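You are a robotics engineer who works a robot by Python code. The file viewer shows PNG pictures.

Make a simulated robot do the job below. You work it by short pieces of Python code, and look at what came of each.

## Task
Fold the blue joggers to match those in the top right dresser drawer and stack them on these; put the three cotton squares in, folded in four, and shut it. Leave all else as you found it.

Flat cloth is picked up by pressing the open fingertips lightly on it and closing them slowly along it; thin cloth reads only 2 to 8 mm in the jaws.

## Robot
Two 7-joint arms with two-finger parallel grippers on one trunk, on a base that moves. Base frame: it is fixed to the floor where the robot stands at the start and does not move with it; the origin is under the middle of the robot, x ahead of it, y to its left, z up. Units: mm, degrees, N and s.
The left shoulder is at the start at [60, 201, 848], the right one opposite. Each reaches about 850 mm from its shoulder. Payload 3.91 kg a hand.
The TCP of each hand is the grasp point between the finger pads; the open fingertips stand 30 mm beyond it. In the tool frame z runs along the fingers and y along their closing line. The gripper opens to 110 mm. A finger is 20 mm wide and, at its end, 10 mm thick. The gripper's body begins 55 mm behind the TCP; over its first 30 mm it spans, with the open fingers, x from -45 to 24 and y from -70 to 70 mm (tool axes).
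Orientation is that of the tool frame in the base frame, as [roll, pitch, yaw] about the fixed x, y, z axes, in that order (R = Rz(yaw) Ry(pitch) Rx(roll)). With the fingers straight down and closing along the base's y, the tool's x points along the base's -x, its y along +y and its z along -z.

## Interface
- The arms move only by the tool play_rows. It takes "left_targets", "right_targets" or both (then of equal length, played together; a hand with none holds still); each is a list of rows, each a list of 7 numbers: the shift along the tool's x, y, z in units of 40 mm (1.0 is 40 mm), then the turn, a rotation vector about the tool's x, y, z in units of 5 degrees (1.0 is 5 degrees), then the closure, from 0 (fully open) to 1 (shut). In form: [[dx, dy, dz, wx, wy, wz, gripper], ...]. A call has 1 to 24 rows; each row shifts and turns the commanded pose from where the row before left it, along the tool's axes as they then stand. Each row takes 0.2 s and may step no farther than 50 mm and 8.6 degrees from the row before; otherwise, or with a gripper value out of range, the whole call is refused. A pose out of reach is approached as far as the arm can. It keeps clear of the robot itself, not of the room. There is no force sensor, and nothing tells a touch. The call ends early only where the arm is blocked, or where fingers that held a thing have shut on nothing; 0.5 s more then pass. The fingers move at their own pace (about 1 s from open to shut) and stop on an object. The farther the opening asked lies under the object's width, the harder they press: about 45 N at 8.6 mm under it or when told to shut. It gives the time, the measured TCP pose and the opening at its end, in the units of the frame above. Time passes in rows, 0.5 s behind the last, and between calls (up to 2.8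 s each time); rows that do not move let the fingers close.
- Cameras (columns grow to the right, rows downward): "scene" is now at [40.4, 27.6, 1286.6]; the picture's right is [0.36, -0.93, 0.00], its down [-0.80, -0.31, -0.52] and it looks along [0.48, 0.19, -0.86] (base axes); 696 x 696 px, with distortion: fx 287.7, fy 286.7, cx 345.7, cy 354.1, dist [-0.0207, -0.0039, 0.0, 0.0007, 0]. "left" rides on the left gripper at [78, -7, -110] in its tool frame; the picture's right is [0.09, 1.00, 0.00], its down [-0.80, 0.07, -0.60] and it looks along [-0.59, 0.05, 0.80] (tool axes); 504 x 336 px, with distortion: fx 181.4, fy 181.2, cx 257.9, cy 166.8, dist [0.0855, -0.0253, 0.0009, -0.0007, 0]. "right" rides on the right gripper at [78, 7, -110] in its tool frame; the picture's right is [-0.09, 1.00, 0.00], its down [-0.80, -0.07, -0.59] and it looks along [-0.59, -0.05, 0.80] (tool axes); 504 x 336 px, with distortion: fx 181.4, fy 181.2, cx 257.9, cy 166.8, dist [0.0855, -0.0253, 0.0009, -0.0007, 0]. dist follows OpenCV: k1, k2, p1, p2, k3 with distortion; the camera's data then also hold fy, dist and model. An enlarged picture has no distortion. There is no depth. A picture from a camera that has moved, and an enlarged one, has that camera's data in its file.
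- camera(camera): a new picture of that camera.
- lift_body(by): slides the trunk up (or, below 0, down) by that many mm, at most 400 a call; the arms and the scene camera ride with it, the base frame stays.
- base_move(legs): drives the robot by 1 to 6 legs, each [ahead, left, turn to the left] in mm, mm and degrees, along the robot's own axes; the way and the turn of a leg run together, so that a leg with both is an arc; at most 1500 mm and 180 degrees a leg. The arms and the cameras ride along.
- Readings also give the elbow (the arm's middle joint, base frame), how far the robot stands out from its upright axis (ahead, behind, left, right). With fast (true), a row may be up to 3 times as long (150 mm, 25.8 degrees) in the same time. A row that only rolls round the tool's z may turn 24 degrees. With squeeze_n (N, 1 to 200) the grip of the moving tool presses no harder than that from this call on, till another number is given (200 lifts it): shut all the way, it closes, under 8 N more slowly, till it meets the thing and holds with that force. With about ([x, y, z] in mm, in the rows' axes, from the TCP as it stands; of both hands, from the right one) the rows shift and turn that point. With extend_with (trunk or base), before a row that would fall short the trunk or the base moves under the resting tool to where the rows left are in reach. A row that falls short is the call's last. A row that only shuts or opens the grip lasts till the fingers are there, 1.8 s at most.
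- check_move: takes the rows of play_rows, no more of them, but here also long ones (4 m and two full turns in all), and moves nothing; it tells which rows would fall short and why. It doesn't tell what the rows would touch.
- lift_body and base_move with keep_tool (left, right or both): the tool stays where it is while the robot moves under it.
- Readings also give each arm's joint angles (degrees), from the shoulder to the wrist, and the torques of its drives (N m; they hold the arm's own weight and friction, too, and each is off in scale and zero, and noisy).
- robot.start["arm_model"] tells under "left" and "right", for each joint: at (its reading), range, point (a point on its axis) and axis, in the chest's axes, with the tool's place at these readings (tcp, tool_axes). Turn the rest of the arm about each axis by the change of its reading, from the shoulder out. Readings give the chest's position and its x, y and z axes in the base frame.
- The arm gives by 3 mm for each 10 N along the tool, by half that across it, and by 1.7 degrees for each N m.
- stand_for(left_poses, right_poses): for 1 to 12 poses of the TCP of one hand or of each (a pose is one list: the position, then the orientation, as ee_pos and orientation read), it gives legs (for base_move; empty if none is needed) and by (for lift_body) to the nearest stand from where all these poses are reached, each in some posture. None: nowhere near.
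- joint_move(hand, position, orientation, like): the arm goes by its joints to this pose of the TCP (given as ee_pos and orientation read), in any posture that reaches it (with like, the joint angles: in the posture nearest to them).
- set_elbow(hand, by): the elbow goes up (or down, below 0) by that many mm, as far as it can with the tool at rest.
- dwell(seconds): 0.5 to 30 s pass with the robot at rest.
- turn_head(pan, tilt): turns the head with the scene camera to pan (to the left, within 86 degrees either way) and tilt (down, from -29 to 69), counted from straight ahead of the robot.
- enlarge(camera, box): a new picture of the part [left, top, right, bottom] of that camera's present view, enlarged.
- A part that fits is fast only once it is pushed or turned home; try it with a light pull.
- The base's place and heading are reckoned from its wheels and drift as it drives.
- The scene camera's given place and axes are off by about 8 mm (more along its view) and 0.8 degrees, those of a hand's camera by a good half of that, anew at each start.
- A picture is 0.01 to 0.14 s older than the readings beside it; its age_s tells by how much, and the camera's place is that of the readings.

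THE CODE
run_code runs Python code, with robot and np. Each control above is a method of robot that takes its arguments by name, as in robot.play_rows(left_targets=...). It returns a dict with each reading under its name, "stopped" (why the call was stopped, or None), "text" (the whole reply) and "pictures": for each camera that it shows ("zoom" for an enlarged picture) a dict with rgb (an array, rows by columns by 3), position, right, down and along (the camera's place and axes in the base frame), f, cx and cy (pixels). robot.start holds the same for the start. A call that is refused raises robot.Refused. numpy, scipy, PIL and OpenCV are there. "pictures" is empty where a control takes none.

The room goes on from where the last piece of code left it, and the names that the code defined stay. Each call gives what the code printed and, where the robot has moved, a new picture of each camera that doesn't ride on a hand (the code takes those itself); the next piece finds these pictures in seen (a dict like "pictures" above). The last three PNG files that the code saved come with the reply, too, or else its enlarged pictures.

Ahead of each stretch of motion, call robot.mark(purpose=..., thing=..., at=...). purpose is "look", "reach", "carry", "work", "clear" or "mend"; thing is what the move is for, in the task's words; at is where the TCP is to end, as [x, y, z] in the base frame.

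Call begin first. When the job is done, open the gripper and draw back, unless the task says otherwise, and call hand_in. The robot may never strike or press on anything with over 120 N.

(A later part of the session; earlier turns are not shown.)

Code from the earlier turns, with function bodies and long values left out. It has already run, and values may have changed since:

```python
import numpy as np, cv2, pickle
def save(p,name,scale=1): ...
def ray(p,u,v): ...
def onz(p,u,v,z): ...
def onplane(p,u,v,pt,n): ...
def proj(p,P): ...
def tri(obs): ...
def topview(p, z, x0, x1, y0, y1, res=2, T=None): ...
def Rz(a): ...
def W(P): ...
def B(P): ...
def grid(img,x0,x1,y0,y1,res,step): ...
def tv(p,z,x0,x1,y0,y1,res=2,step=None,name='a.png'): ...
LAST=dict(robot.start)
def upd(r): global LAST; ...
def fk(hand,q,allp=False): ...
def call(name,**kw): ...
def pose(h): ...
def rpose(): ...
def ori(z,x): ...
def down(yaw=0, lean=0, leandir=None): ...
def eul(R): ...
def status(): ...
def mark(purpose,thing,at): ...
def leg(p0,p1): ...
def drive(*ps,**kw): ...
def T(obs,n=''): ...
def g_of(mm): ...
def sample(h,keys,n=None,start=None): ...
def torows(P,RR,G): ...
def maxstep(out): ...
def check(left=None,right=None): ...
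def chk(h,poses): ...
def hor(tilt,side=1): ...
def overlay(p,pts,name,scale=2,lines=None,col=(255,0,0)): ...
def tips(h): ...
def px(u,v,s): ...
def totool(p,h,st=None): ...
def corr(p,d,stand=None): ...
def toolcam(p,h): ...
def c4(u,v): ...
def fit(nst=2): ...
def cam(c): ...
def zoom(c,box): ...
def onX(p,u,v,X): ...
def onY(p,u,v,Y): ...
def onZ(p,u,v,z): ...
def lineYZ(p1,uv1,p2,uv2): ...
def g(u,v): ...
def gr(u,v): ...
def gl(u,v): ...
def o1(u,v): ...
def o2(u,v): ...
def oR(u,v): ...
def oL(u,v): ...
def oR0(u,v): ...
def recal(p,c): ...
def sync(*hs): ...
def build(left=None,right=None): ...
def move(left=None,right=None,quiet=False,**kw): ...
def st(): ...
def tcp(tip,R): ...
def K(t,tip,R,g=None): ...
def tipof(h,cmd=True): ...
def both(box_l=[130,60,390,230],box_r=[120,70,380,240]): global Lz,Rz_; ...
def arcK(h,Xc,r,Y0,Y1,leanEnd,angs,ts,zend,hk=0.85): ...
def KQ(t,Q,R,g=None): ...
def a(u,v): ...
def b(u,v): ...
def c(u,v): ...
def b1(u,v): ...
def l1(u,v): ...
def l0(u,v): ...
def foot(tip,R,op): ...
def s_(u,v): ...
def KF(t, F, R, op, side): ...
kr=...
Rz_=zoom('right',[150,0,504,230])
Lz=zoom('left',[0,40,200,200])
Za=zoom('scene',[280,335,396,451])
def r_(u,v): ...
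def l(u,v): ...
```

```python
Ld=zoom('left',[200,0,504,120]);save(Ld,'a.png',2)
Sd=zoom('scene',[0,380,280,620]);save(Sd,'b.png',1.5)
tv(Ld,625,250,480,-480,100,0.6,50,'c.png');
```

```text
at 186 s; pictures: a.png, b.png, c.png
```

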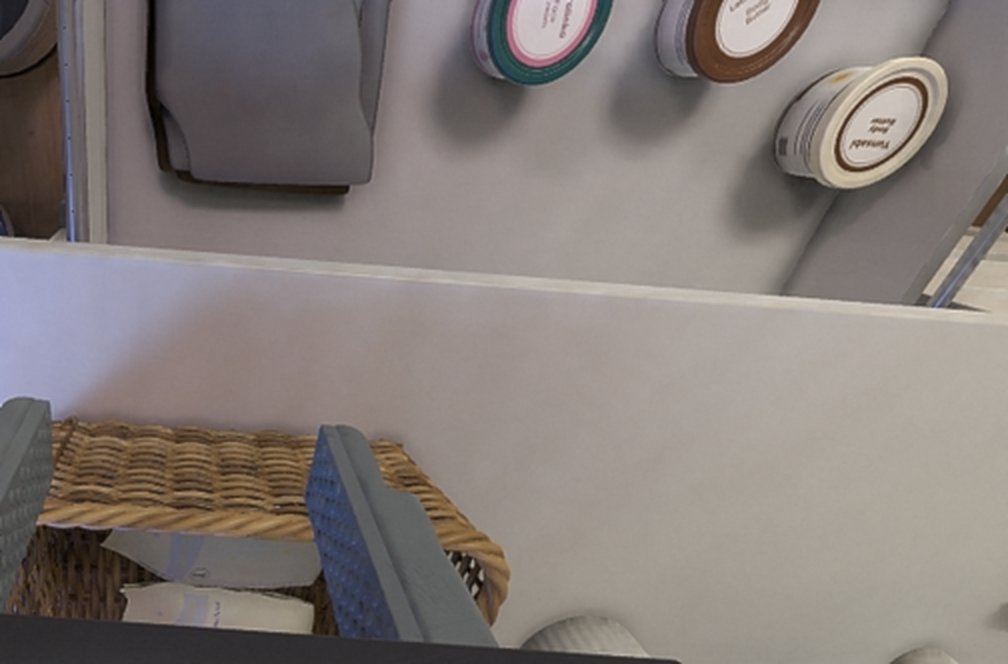

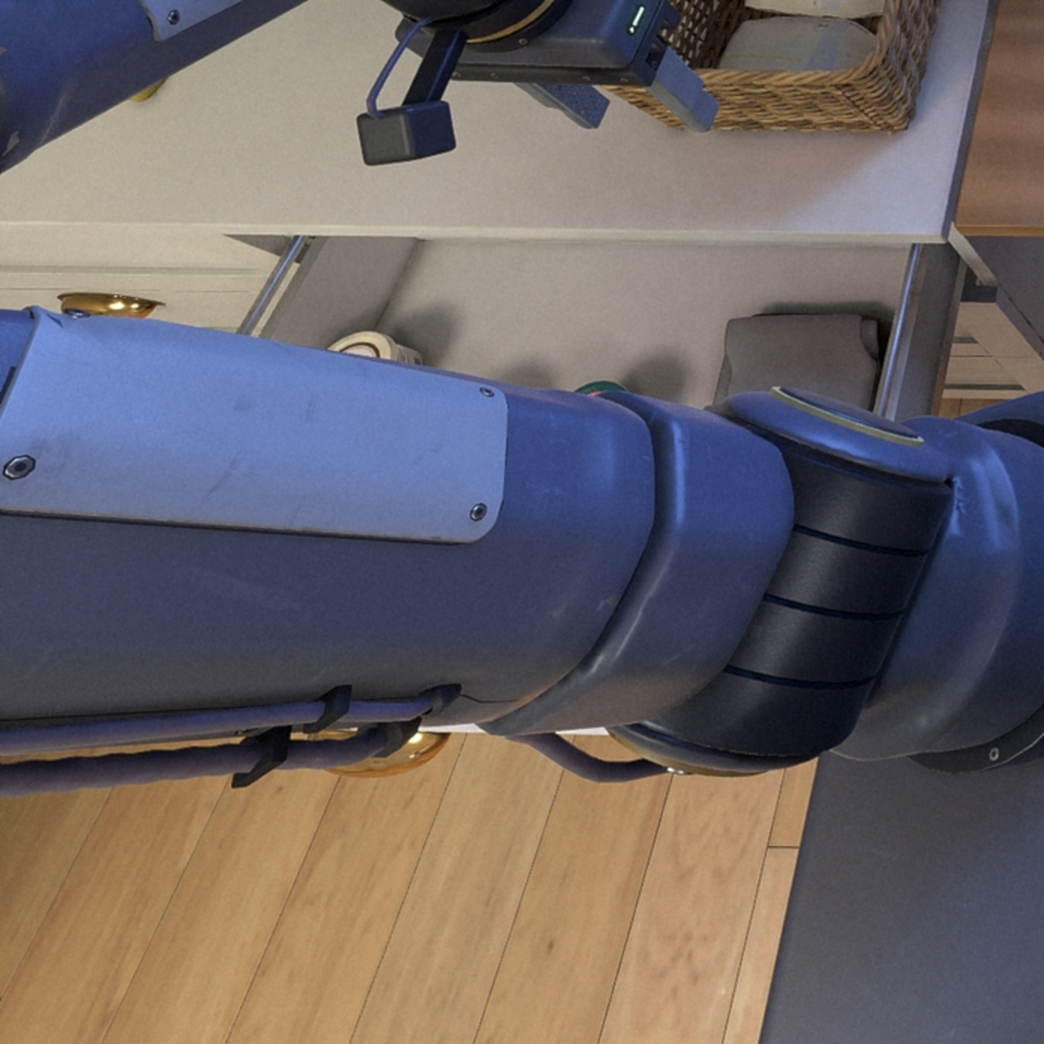

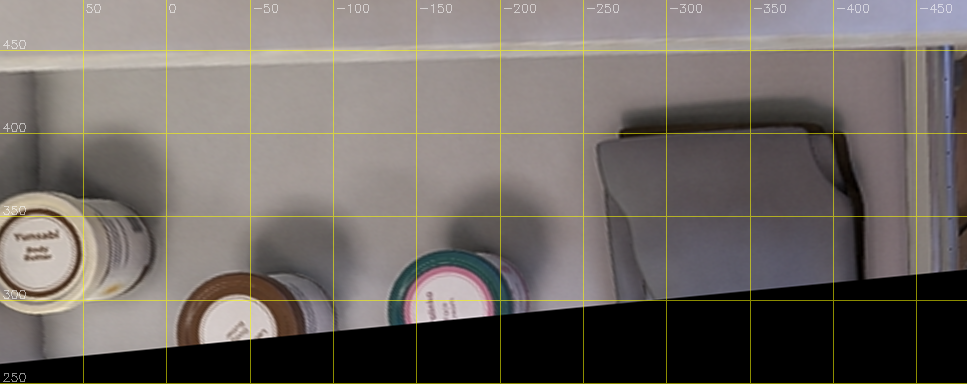

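```python
mark('reach','blue joggers',[532,-650,855])
Ra=down(0,11,-90)
kl=[K(6,[480,-540,985],down(0,5,-90),60),KF(12,[532,-684,885],Ra,60,-1)]
kr=[K(12,[480,-1000,985],down(1),30)]
check(kl,kr)
r=move(kl,kr)
Lz=zoom('left',[100,20,400,230]);overlay(Lz,[[532,-684,845],[532,-624,820]],'a.png',2,foot(tipof('left')+[0,0,-53],Ra,60))
```

```text
{'left': (np.float64(33.7), np.float64(1.2)), 'right': (np.float64(22.5), np.float64(0.3))}
every row is in reach
t 188.7 trunk 48.0 | L tip [ 532.7 -654.1  878.6] err [ 0.7  0.3 -0.6] 0.3deg open 60.3 | R tip [  478.9 -1001.    986.3] err [-1.  -0.9  1.3] 0.2deg open 29.4
at 189 s; pictures: scene, a.png
```

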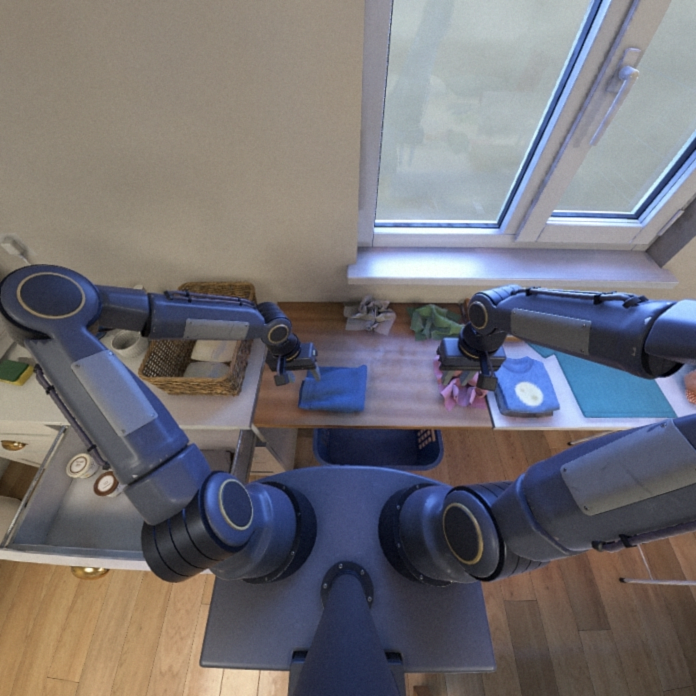

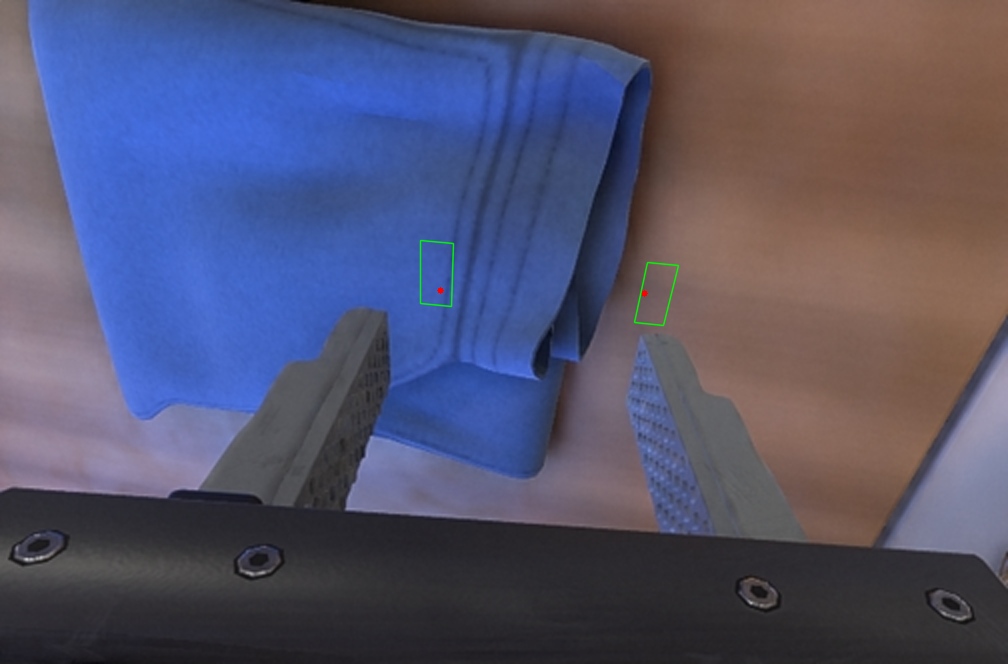

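```python
mark('reach','blue joggers',[532,-670,858])
r=move([KF(7,[532,-684,831.5],Ra,60,-1)])
r=move([KF(3,[532,-684,831.5],down(0,14,-90),42,-1),KF(6,[532,-684,831.5],down(0,21,-90),24,-1),K(8,tcp([0,0,0],np.eye(3))*0+np.array([532,-684,831.5])+7*down(0,25,-90)[:,1],down(0,25,-90),0),K(9,np.array([532,-684,831.8])+7*down(0,25,-90)[:,1],down(0,25,-90),0)])
Lz=zoom('left',[100,20,400,230]);save(Lz,'a.png',2);Za=zoom('scene',[260,335,376,451]);save(Za,'b.png',1.5)
```

```text
t 190.5 trunk 48.0 | L tip [ 533.1 -654.8  827.5] err [ 1.  -0.4  1.8] 0.4deg open 60.3 | R tip [  478.5 -1001.    986. ] err [-1.4 -0.9  1. ] 0.2deg open 29.4 
t 192.9 trunk 48.0 | L tip [ 533.6 -677.   830.6] err [1.5 0.6 1.8] 0.4deg open 10.1 | R tip [  478.8 -1000.5   986.3] err [-1.2 -0.5  1.3] 0.2deg open 29.4
at 195 s; pictures: scene, a.png, b.png
```

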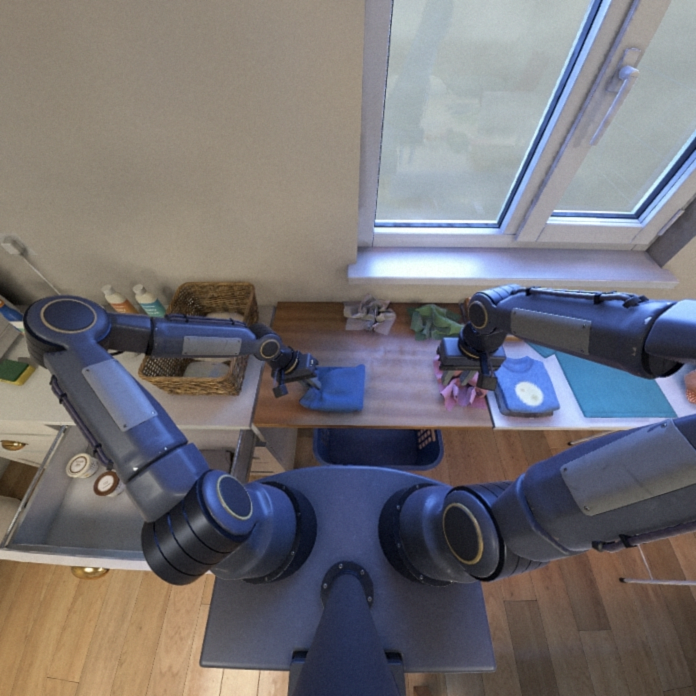

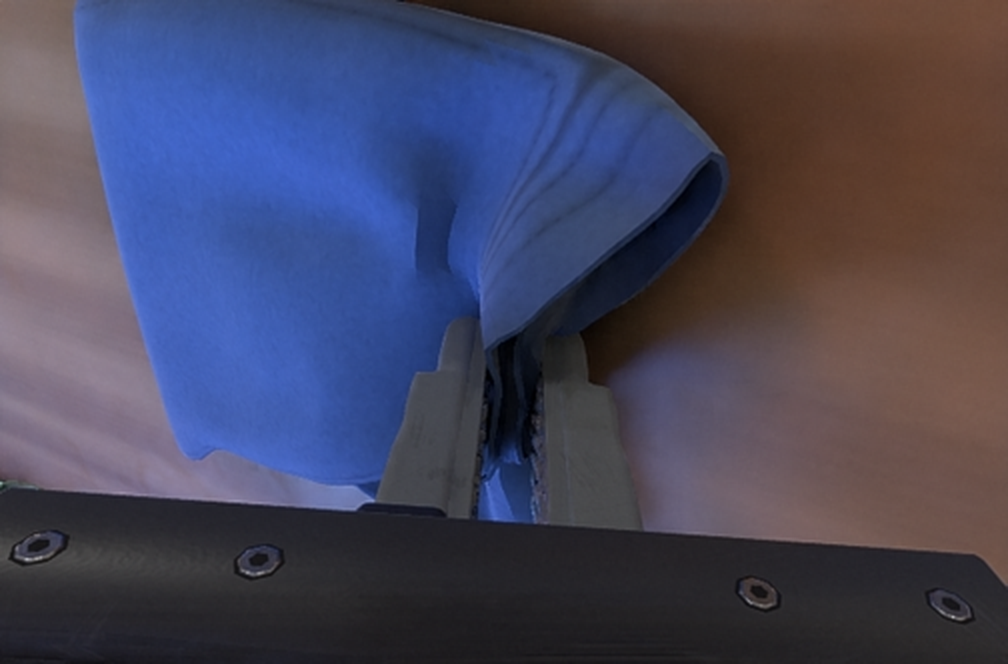

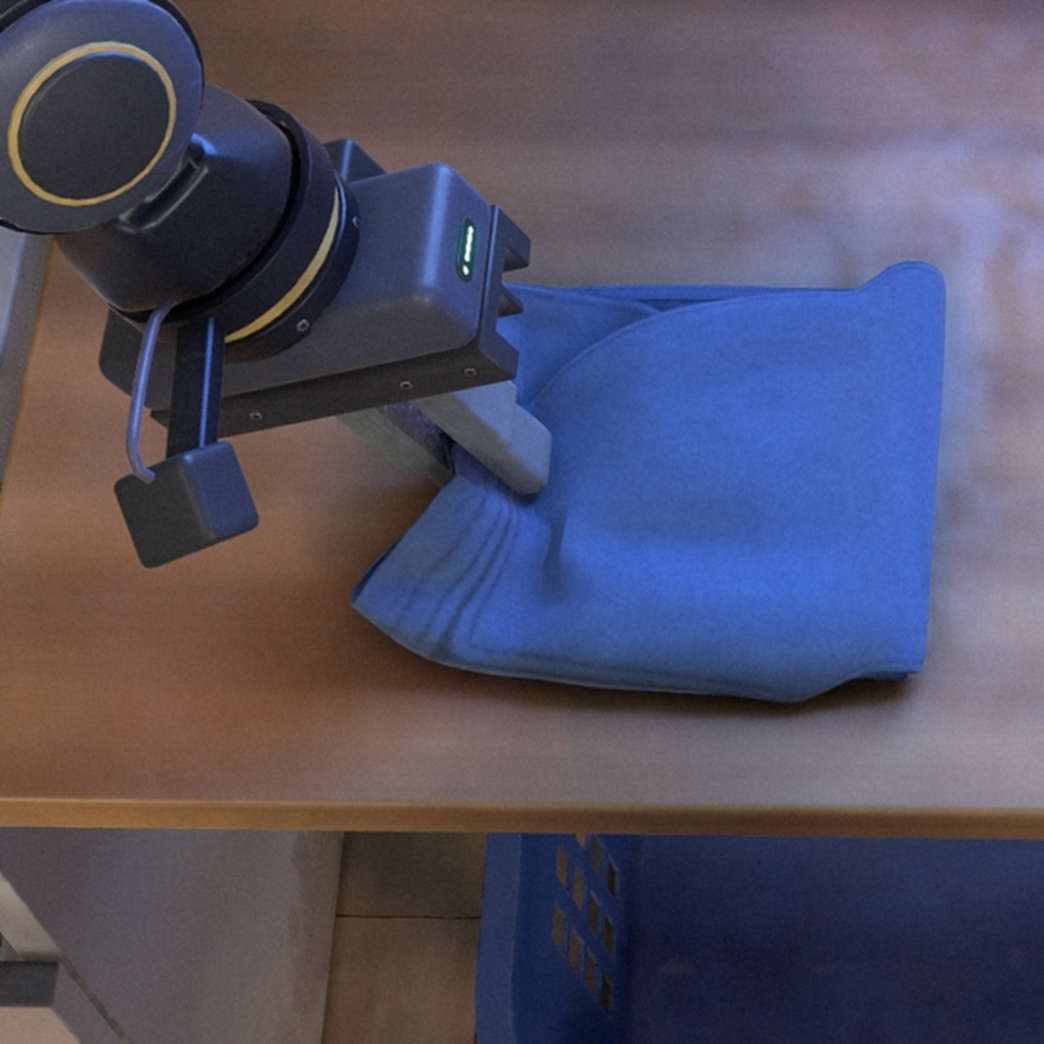

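```python
mark('carry','blue joggers',[532,-700,940])
r=move([K(7,[532,-700,910],down(0,15,-90))])
Lz=zoom('left',[100,20,400,230]);save(Lz,'a.png',2);Za=zoom('scene',[260,325,376,441]);save(Za,'b.png',1.5);Rz_=zoom('right',[330,20,504,200]);save(Rz_,'c.png',2)
```

```text
t 197.0 trunk 48.0 | L tip [ 532.6 -700.3  910. ] err [ 0.6 -0.2  0. ] 0.2deg open 9.9 | R tip [  479.  -1000.8   986.3] err [-1.  -0.7  1.3] 0.2deg open 29.4
at 197 s; pictures: scene, a.png, b.png, c.png
```

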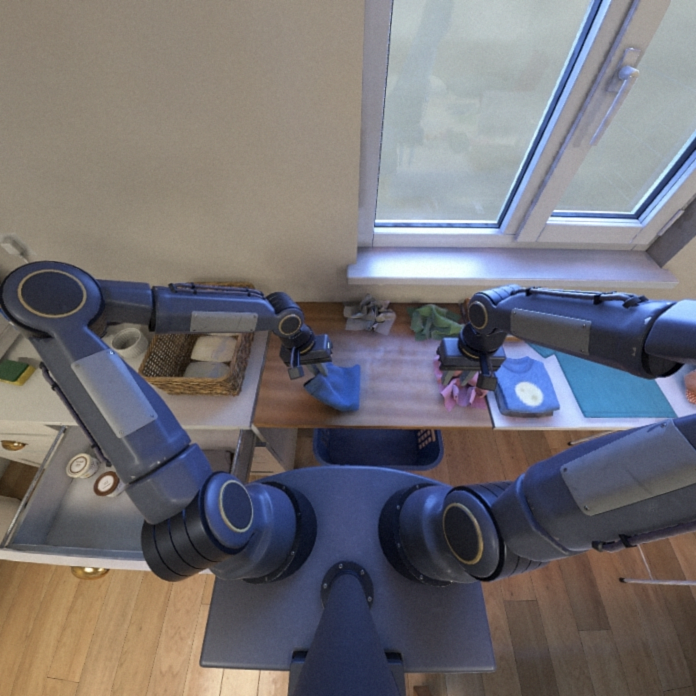

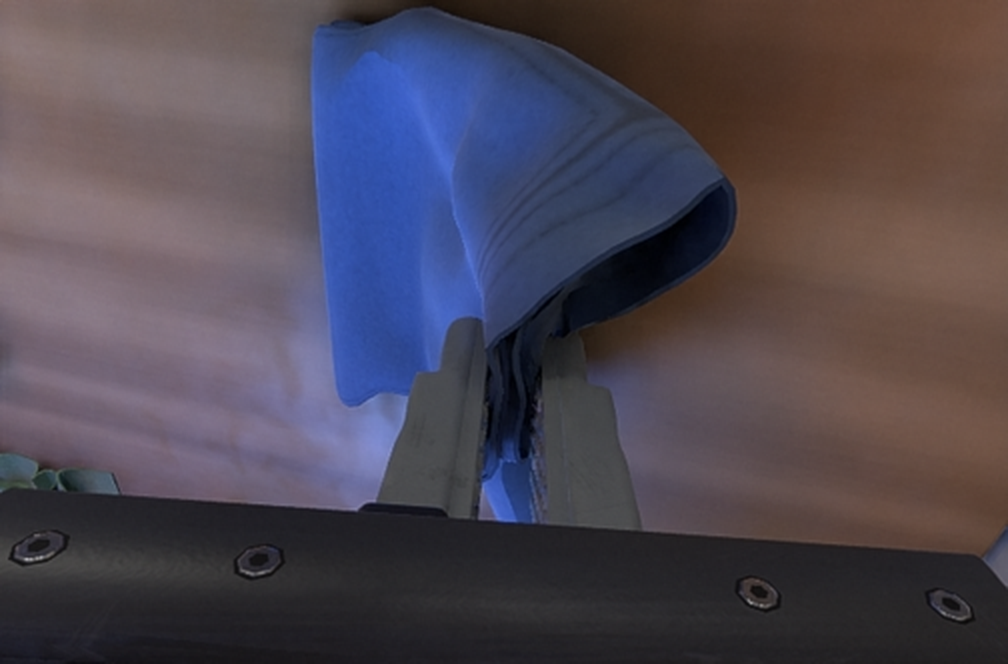

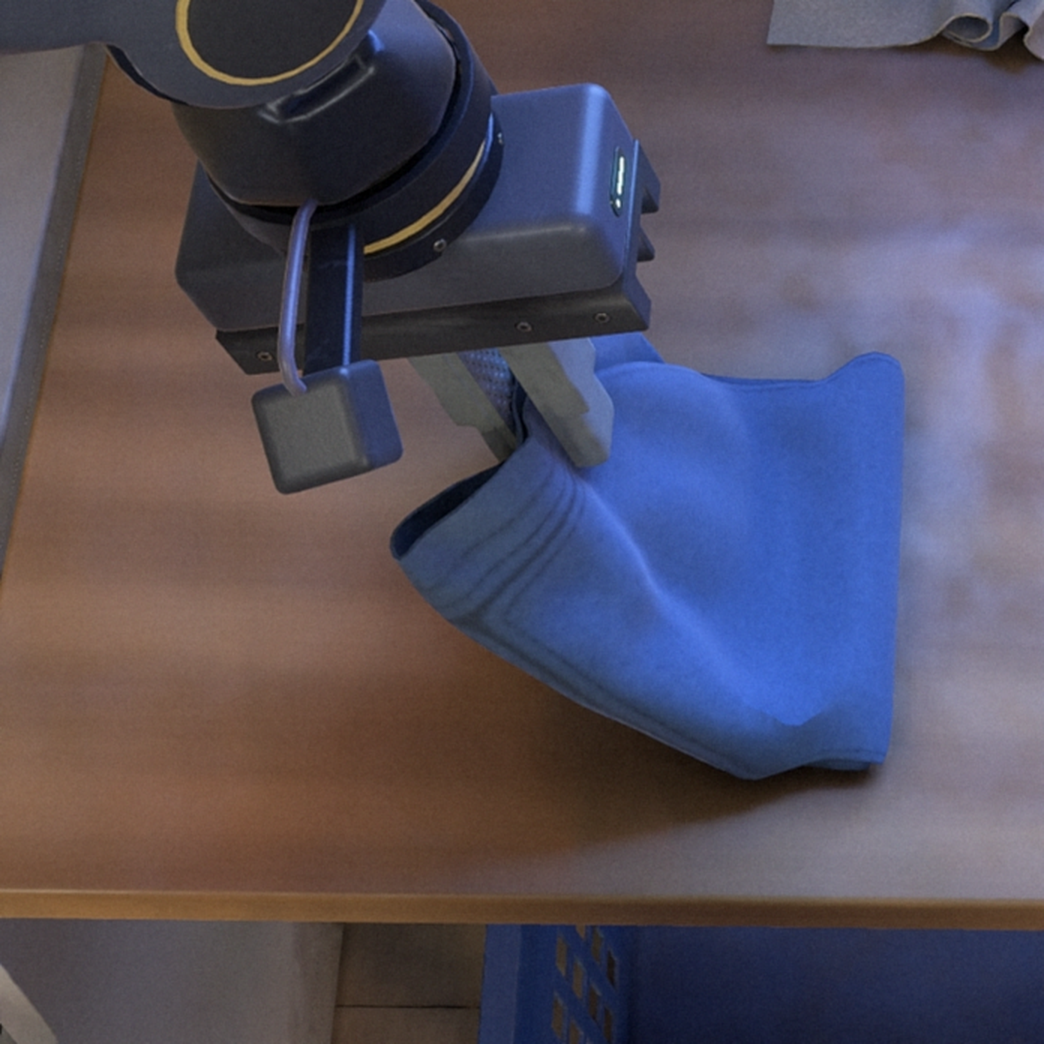

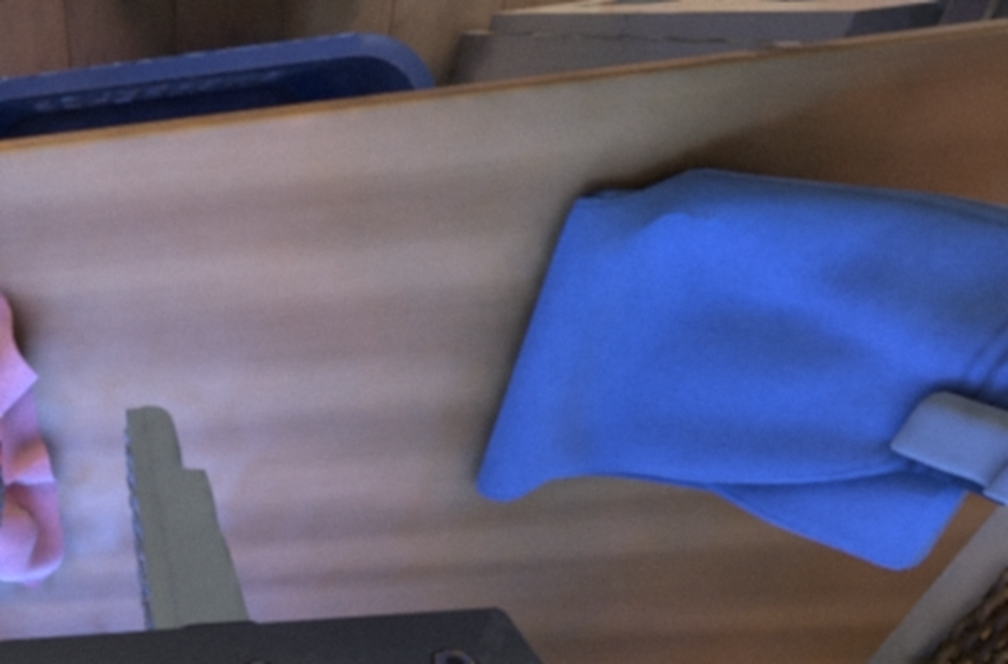

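```python
mark('carry','blue joggers',[350,-350,860])
kl=[K(5,[520,-725,985],down(5,5,-90)),K(13,[400,-560,985],down(50)),K(20,[350,-370,930],down(88)),K(24,[350,-350,840],down(92))]
check(kl)
r=move(kl);status()
r=call('turn_head',pan=55,tilt=62)
S7=cam('scene');Lz=cam('left');save(Lz,'a.png',2)
```

```text
{'left': (np.float64(35.5), np.float64(6.7))}
every row is in reach
t 202.4 trunk 48.0 | L tip [ 351.6 -349.5  839.1] err [ 1.6  0.4 -0.9] 0.4deg open 9.6 | R tip [  478.8 -1000.3   986.3] err [-1.1 -0.2  1.3] 0.2deg open 29.4 
t 202.4 robot [ 125.  -780.     1.7] trunk [-542.0, 48.0] out [400.0, 290.0, 480.0, 370.0]
  left [ 351.6 -349.6  869.1] z [-0.0, 0.0, -1.0] x [0.03, -1.0, -0.0] open 9.6 q [55.5, 19.8, 5.6, 128.5, -43.2, 21.5, 78.6] elb [ 238.8 -376.6 1365. ]
  right [  478.9 -1000.2  1016.3] z [-0.0, -0.0, -1.0] x [-1.0, -0.02, 0.0] open 29.4 q [-7.7, 9.0, -5.4, 122.8, -24.8, 51.9, 19.2] elb [  247.5 -1084.9  1415. ]
at 205 s; pictures: scene, a.png
```

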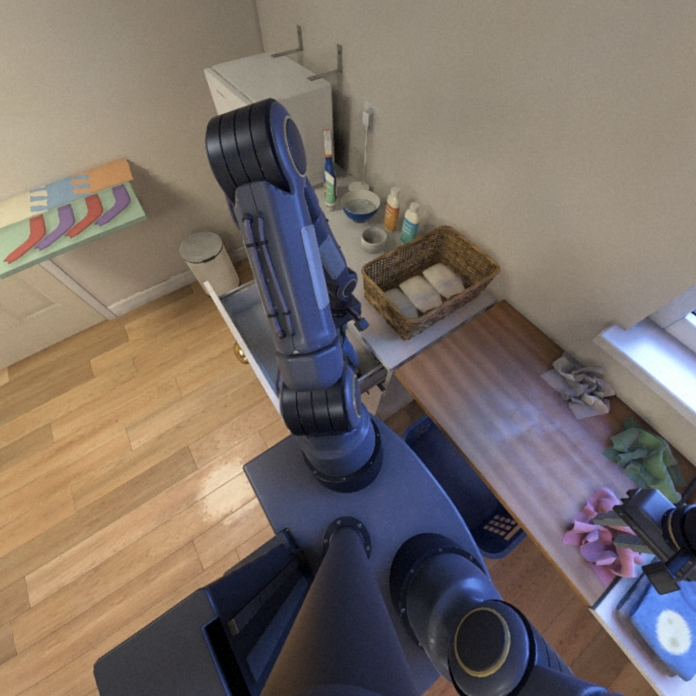

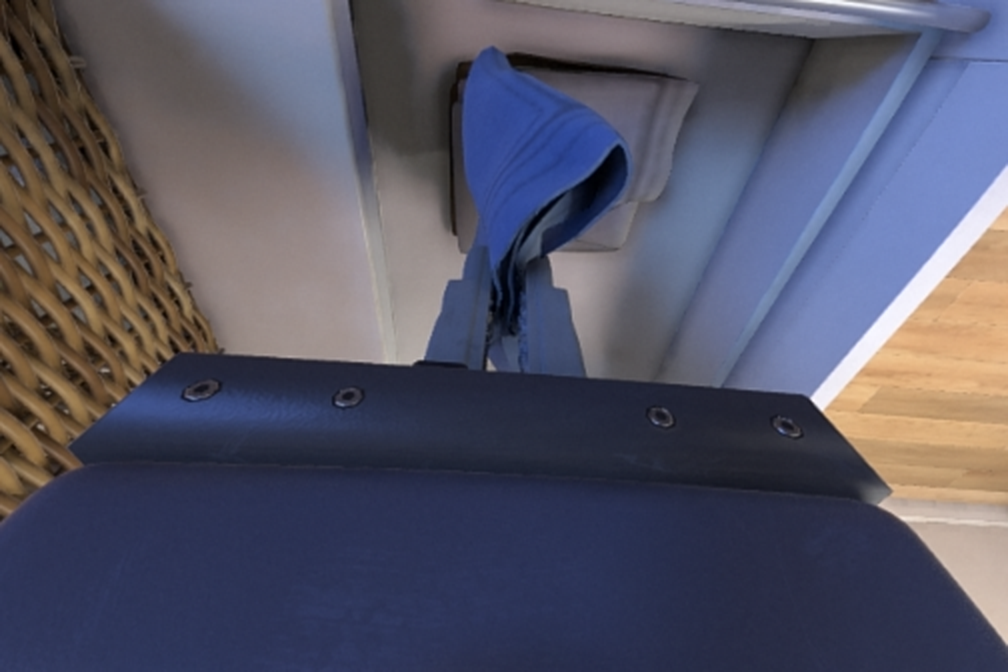

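```python
Ld=zoom('left',[190,0,430,170]);save(Ld,'a.png',2)
for n,uv in[('waist R',(697,85)),('waist L',(657,200)),('front L',(621,249)),('rear R',(460,80)),('rear L',(460,250))]: print(n,onZ(Lz,*px(*uv,2),624))
print('front wall floor',onZ(Lz,*px(812,40,2),598),onZ(Lz,*px(660,375,2),598),'front wall top',onZ(Lz,*px(922,33,2),750),onZ(Lz,*px(1005,170,2),770),onZ(Lz,*px(815,395,2),770))
print('dresser edge',onZ(Lz,*px(334,10,2),799),onZ(Lz,*px(385,360,2),799))
for z in(705,720,740): print('packet low corner',onZ(Lz,*px(492,48,2),z),'left silhouette',onZ(Lz,*px(463,140,2),z))
print('band corner',[onZ(Lz,*px(630,160,2),z) for z in(850,870)])
```

```text
waist R [ 216.2 -415.1  624. ]
waist L [ 214.3 -330.1  624. ]
front L [ 232.1 -280.1  624. ]
rear R [ 397.2 -396.2  624. ]
rear L [ 393.3 -258.5  624. ]
front wall floor [ 130.9 -451.1  598. ] [113.8 -96.1 598. ] front wall top [ 175.9 -445.5  750. ] [ 111.5 -399.7  770. ] [ 106.  -240.2  770. ]
dresser edge [ 420.5 -419.7  799. ] [ 418.3 -259.8  799. ]
packet low corner [ 370.6 -417.8  705. ] left silhouette [ 385.3 -370.7  705. ]
packet low corner [ 369.9 -417.8  720. ] left silhouette [ 383.8 -373.4  720. ]
packet low corner [ 368.9 -417.7  740. ] left silhouette [ 381.7 -376.9  740. ]
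band corner [array([ 320.1, -397.2,  850. ]), array([ 326.3, -400.5,  870. ])]
at 205 s; pictures: a.png
```

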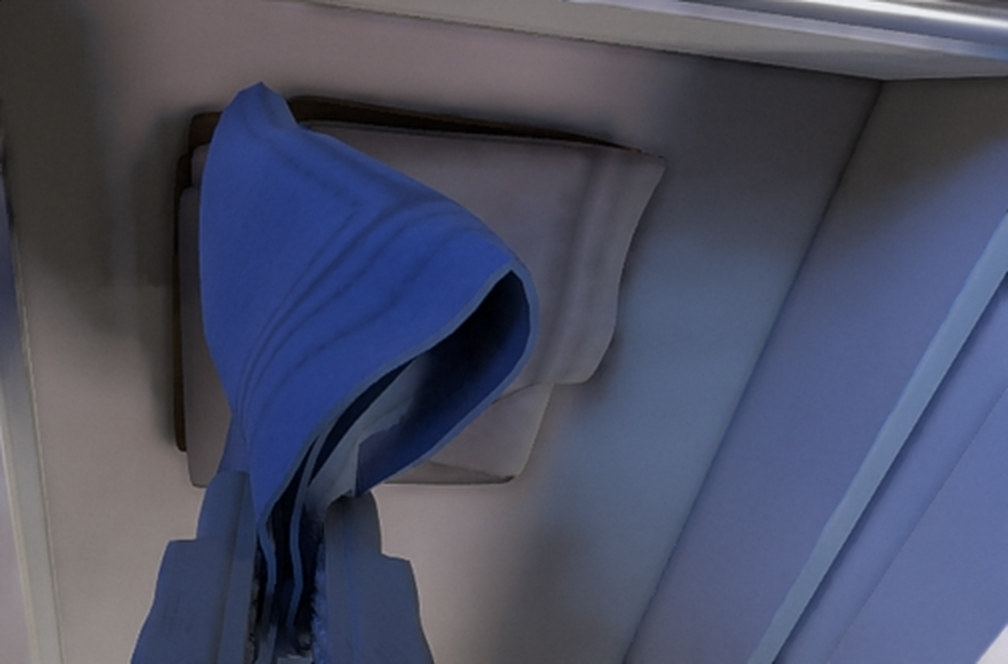

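```python
mark('carry','blue joggers',[265,-346,675])
kl=[K(5,[373,-345,772],down(92)),K(8,[362,-345,746],down(92,3,0)),K(12,[322,-346,712],down(92,10,0))]
check(kl)
r=move(kl)
Lz=cam('left');save(Lz,'a.png',2);Sd=zoom('scene',[250,270,430,450]);save(Sd,'b.png',1.5)
print('dresser',onZ(Lz,*px(300,10,2),799))
```

```text
{'left': (np.float64(17.4), np.float64(2.2))}
every row is in reach
t 207.4 trunk 48.0 | L tip [ 323.2 -345.2  711.6] err [ 1.2  0.7 -0.4] 0.2deg open 9.6 | R tip [  478.8 -1000.1   986.5] err [-1.2 -0.   1.5] 0.2deg open 29.4 
dresser [ 335.2 -413.7  799. ]
at 209 s; pictures: scene, a.png, b.png
```

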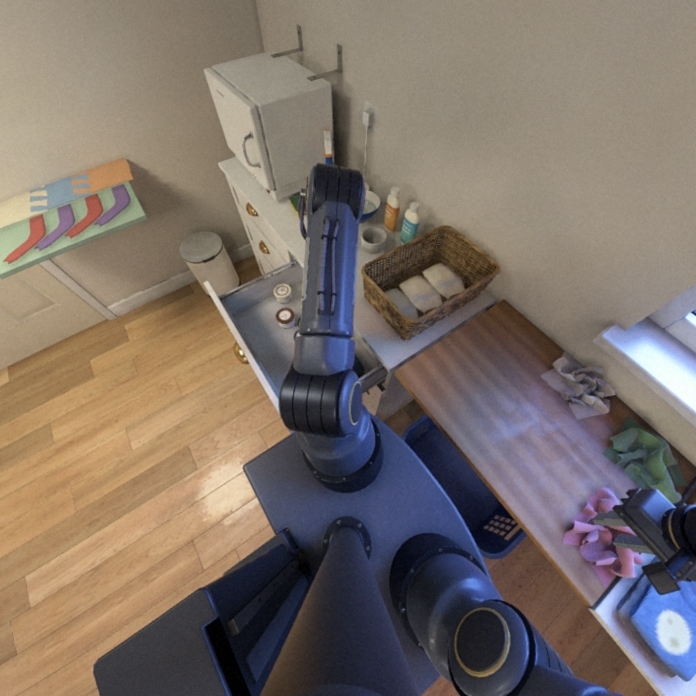

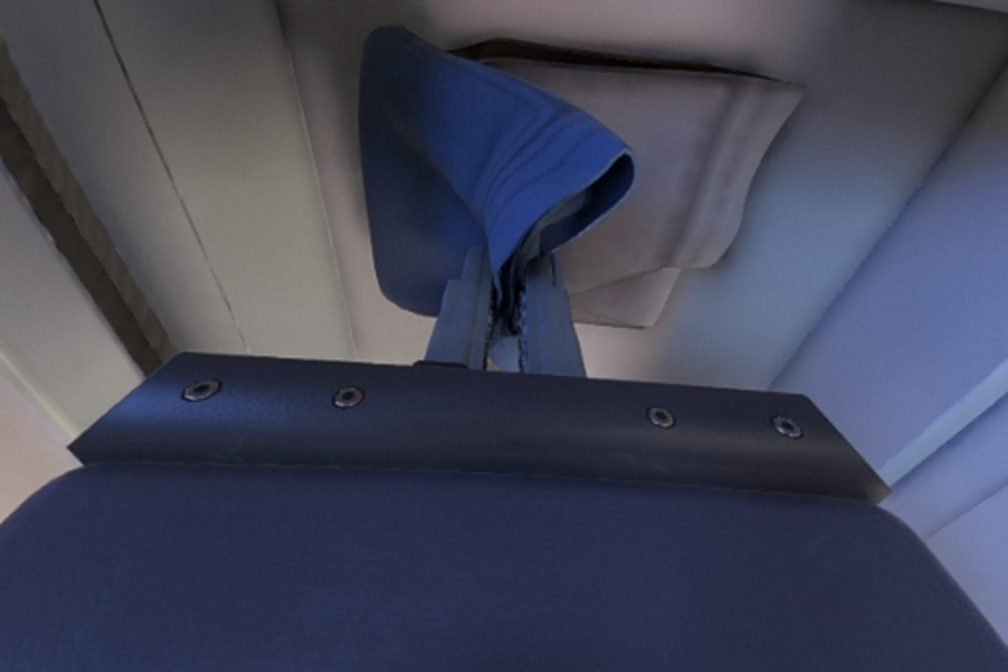

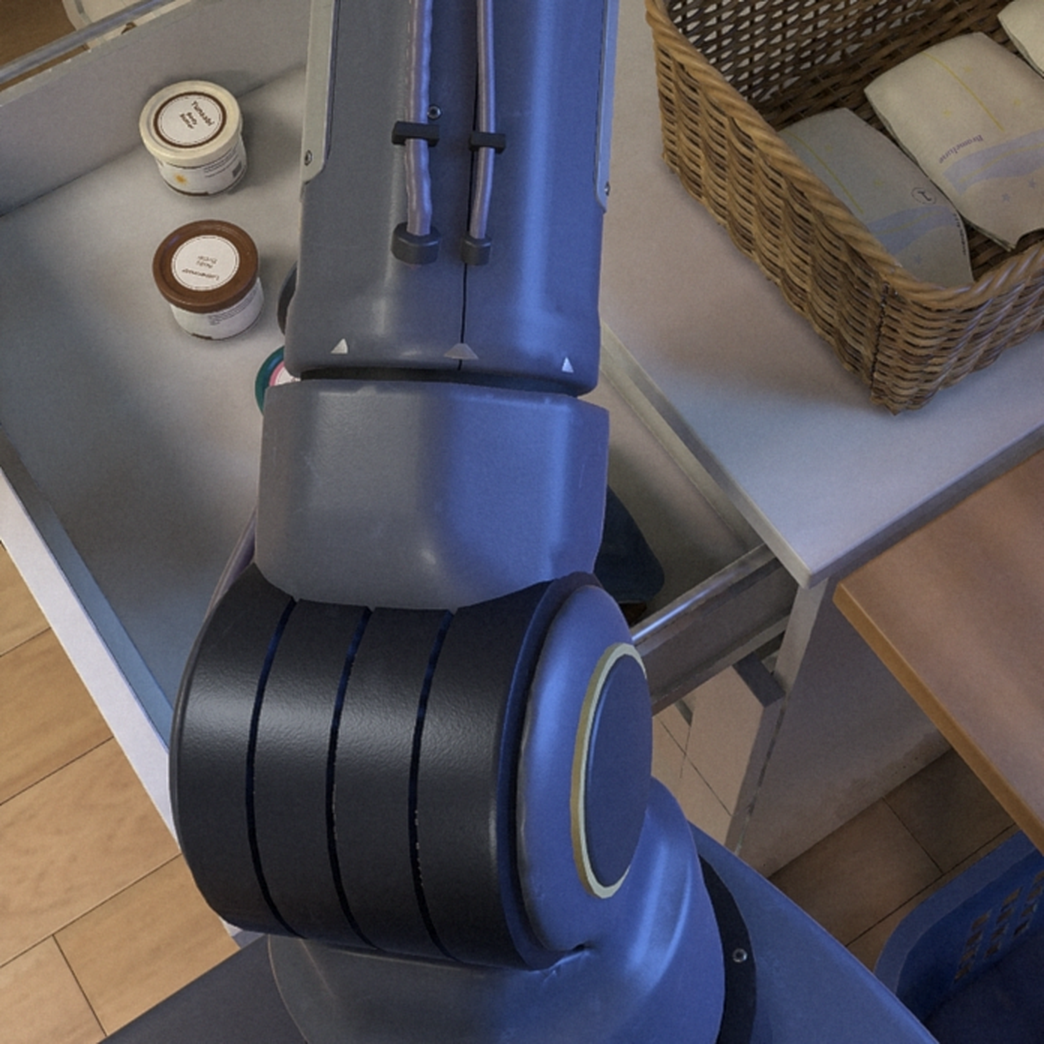

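```python
print([onZ(Lz,*px(u,v,2),634) for u,v in[(385,28),(360,80),(368,200),(385,298)]],onZ(Lz,*px(804,86,2),624))
kl=[K(4,[285,-344,678],down(92,17,0)),K(8,[262,-343,646],down(92,24,0))]
check(kl)
r=move(kl)
Lz=cam('left');save(Lz,'a.png',2)
```

```text
[array([ 403.8, -413.6,  634. ]), array([ 418.8, -392.3,  634. ]), array([ 422.8, -334.1,  634. ]), array([ 418.9, -266.5,  634. ])] [ 215.8 -416.5  624. ]
{'left': (np.float64(15.8), np.float64(2.1))}
every row is in reach
t 210.8 trunk 48.0 | L tip [ 265.8 -342.1  649.8] err [3.2 0.8 3.6] 1.1deg open 9.9 | R tip [  478.8 -1000.8   986. ] err [-1.1 -0.7  1. ] 0.2deg open 29.4
at 212 s; pictures: scene, a.png
```

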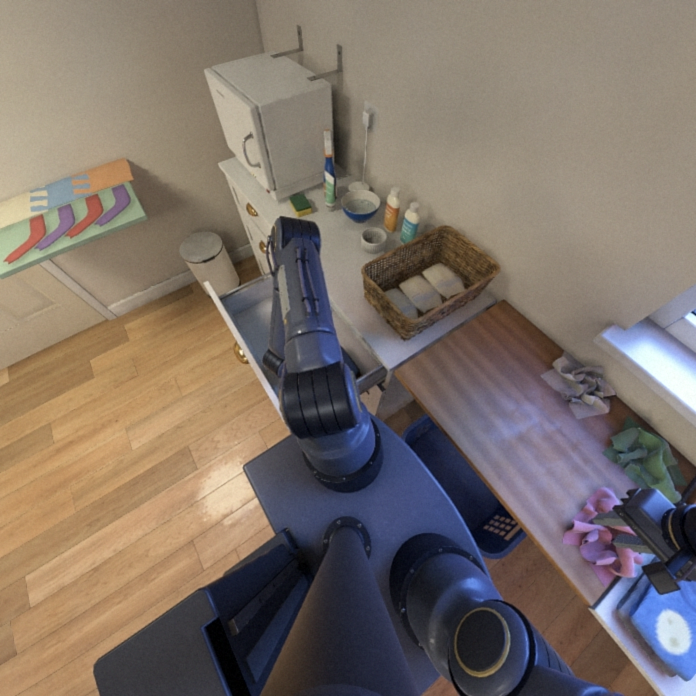

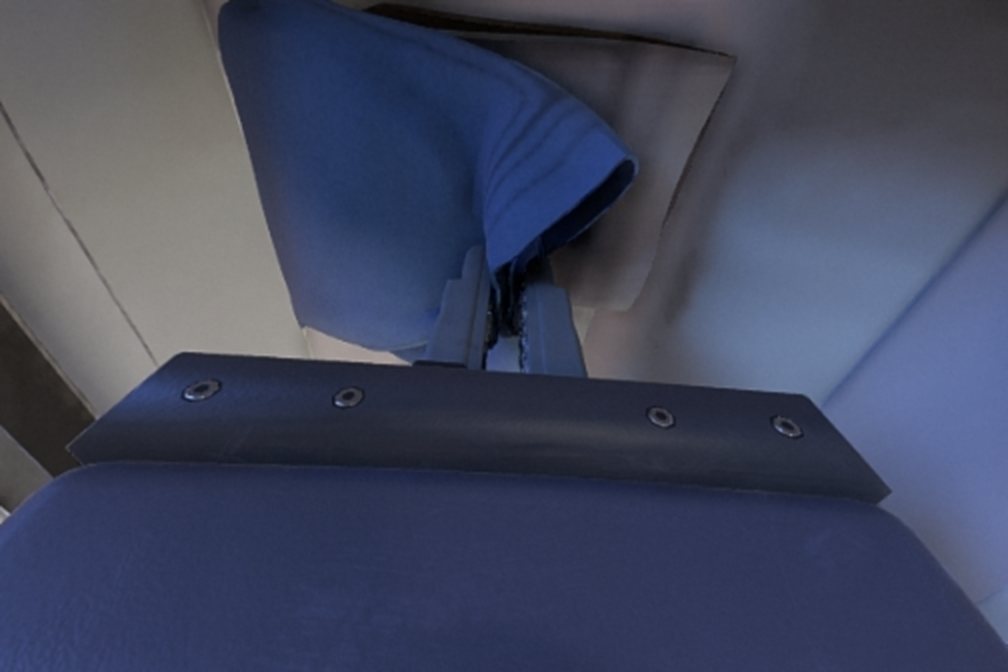

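```python
status();print(LAST['left_joint torques'],LAST['chest position'])
print([onZ(Lz,*px(u,v,2),638) for u,v in[(222,15),(250,150),(298,325)]],onZ(Lz,*px(736,58,2),624),onZ(Lz,*px(628,310,2),624))
print('front wall floor',[onZ(Lz,*px(u,v,2),598) for u,v in[(1000,198),(830,392)]])
r=call('dwell',seconds=0.5);st()
```

```text
t 210.8 robot [ 125.1 -780.     1.7] trunk [-542.0, 48.0] out [400.0, 290.0, 580.0, 380.0]
  left [ 253.  -342.2  677. ] z [0.42, 0.0, -0.91] x [0.03, -1.0, 0.01] open 9.9 q [64.5, 66.3, -30.0, 118.8, -60.0, -54.2, 73.3] elb [ 304.1 -263.  1130. ]
  right [  478.9 -1000.7  1016. ] z [-0.0, -0.0, -1.0] x [-1.0, -0.02, 0.0] open 29.4 q [-7.7, 9.0, -5.4, 122.8, -24.8, 51.8, 19.2] elb [  247.5 -1084.9  1415. ]
[0.51, -9.67, -3.05, 0.82, 0.44, 1.62, -0.01] [598.2, -514.7, 1098.4]
[array([ 409.5, -404.2,  638. ]), array([ 416.9, -353.2,  638. ]), array([ 420.2, -243.9,  638. ])] [ 215.7 -416.2  624. ] [ 218.  -329.5  624. ]
front wall floor [array([ 128.4, -392.1,  598. ]), array([ 126.2, -307.6,  598. ])]
t 212.9 trunk 48.0 | L tip [ 265.  -342.1  649.8] err [2.5 0.8 3.6] 1.1deg open 9.9 | R tip [  478.8 -1000.7   986.3] err [-1.1 -0.6  1.3] 0.2deg open 29.4
at 213 s; pictures: scene
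```

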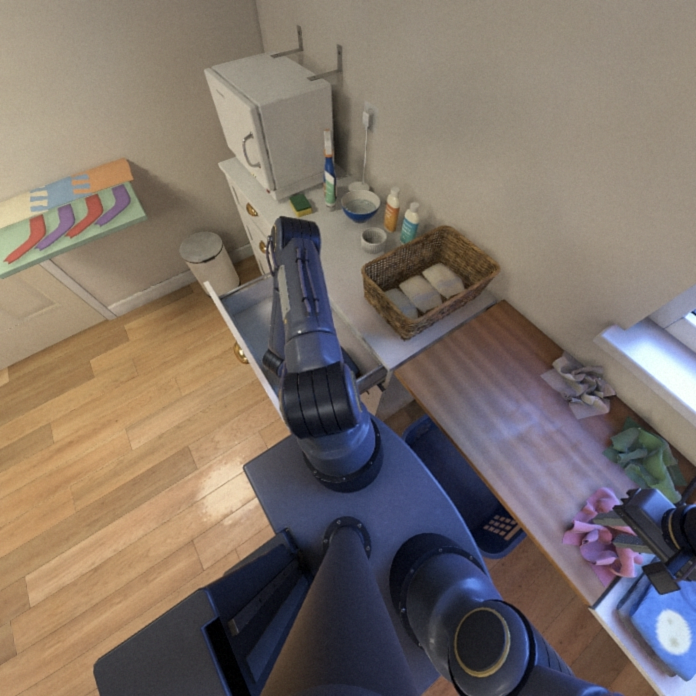

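```python
mark('clear','blue joggers',[270,-335,800])
kl=[KF(4,[268,-342,654],down(92,8,0),34,-1),KF(8,[250,-342,655],down(92,10,180),40,-1),KF(12,[215,-342,654],down(92,16,180),40,-1),KF(15,[222,-342,690],down(92,12,180),40,-1),K(21,[275,-335,770],down(92),60)]
check(kl)
r=move(kl)
Lz=cam('left');save(Lz,'a.png',2);Ld=zoom('left',[150,0,430,190]);save(Ld,'b.png',2)
```

```text
{'left': (np.float64(21.4), np.float64(5.2))}
every row is in reach
t 217.4 trunk 48.0 | L tip [ 276.7 -334.2  770.1] err [1.6 0.7 0.1] 0.3deg open 59.8 | R tip [  478.8 -1000.3   986.4] err [-1.1 -0.2  1.4] 0.2deg open 29.4
at 217 s; pictures: scene, a.png, b.png
```

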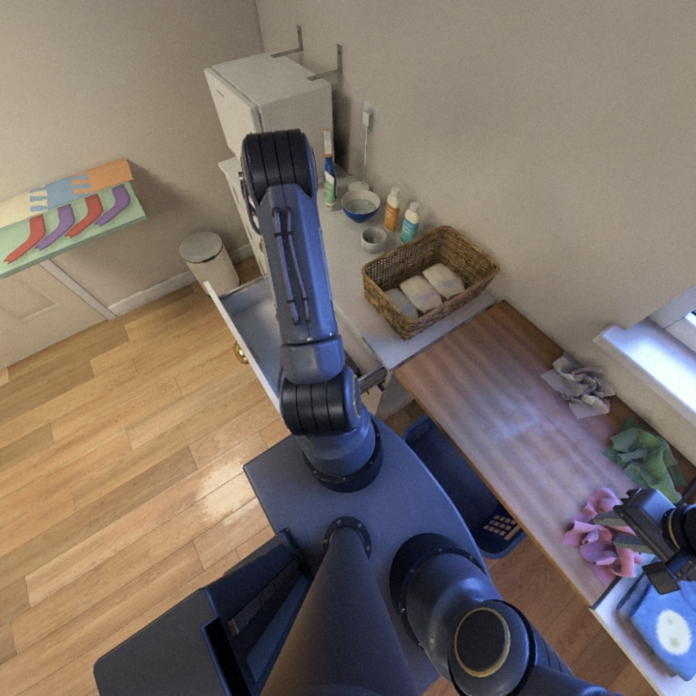

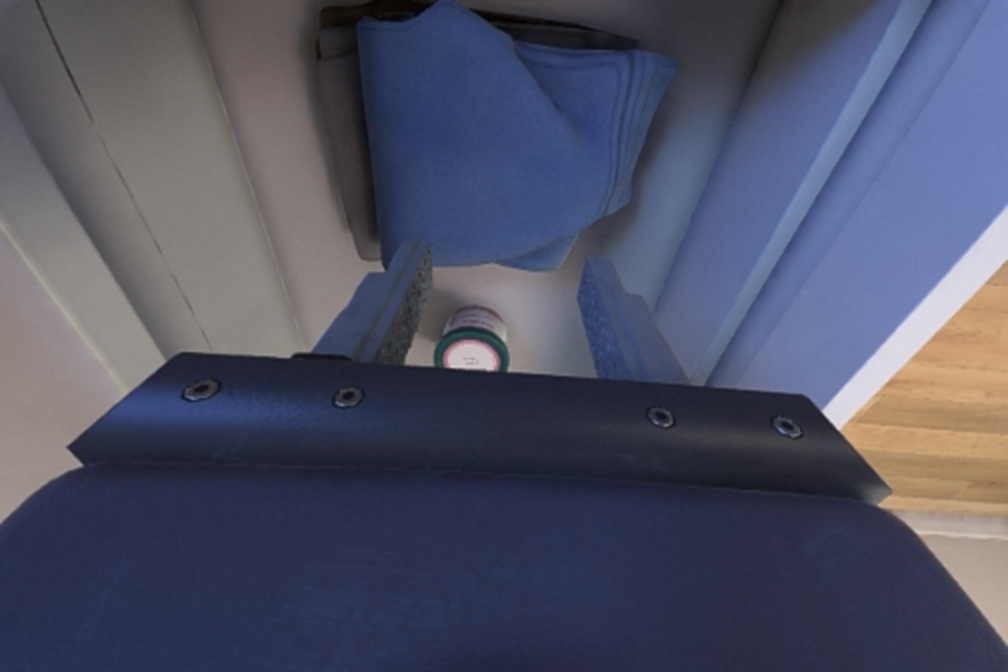

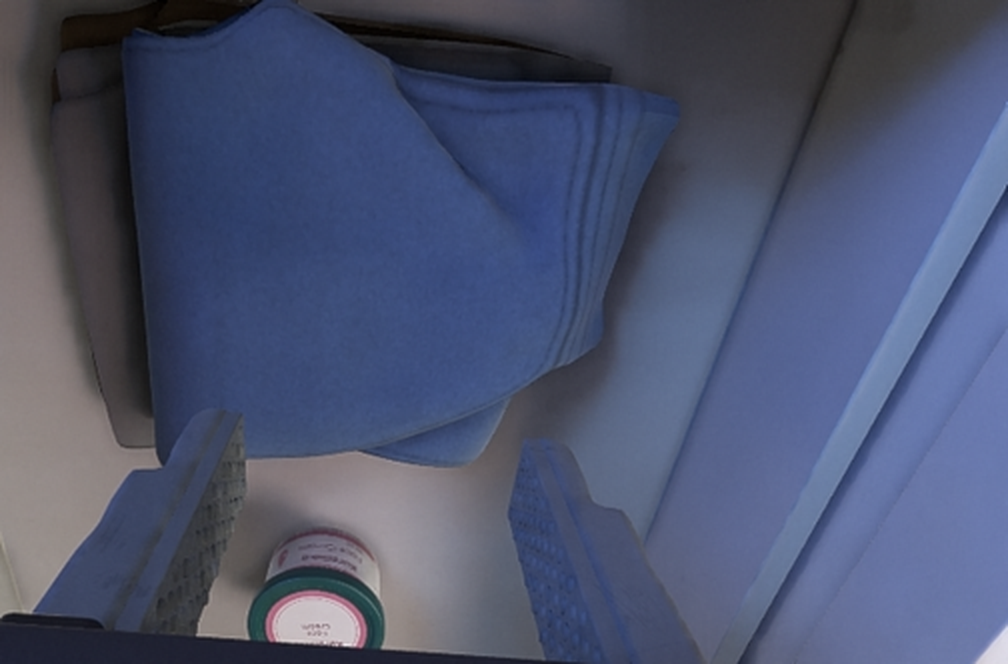

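```python
def d(u,v,z): return onZ(Ld,*px(u,v,2),z)
print('grey rear',d(57,60,622),d(120,445,622),'grey waist',d(611,68,624))
print('blue rear',d(124,40,638),d(160,465,638),'band',d(678,102,630),d(602,338,632),'front fold',d(470,462,634),'crotch',d(275,0,645))
tv(Ld,636,150,470,-470,-150,0.4,50,'a.png');
```

```text
grey rear [ 396. -394.  622.] [ 392.1 -254.3  622. ] grey waist [ 213.  -415.8  624. ]
blue rear [ 368.1 -402.2  638. ] [ 369.5 -255.3  638. ] band [ 189.5 -409.7  630. ] [ 191.1 -332.2  632. ] front fold [ 233.2 -272.5  634. ] crotch [ 321.  -417.3  645. ]
at 217 s; pictures: a.png
```

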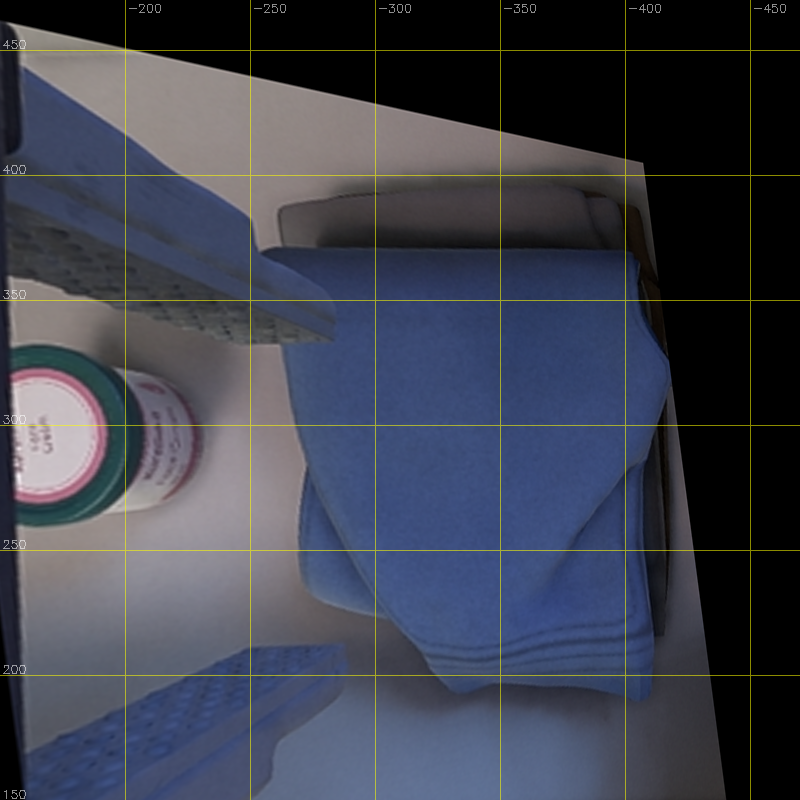

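```python
mark('mend','blue joggers',[205,-368,720])
Ra=down(92,14,180)
r=move([K(9,[198,-366,690],Ra,44)])
Ld2=zoom('left',[130,0,410,190]);save(Ld2,'a.png',2)
```

```text
t 219.6 trunk 48.0 | L tip [ 199.  -365.3  689.4] err [ 1.   0.7 -0.6] 0.2deg open 43.7 | R tip [  478.9 -1000.2   986.3] err [-1.  -0.2  1.3] 0.2deg open 29.4
at 220 s; pictures: scene, a.png
```

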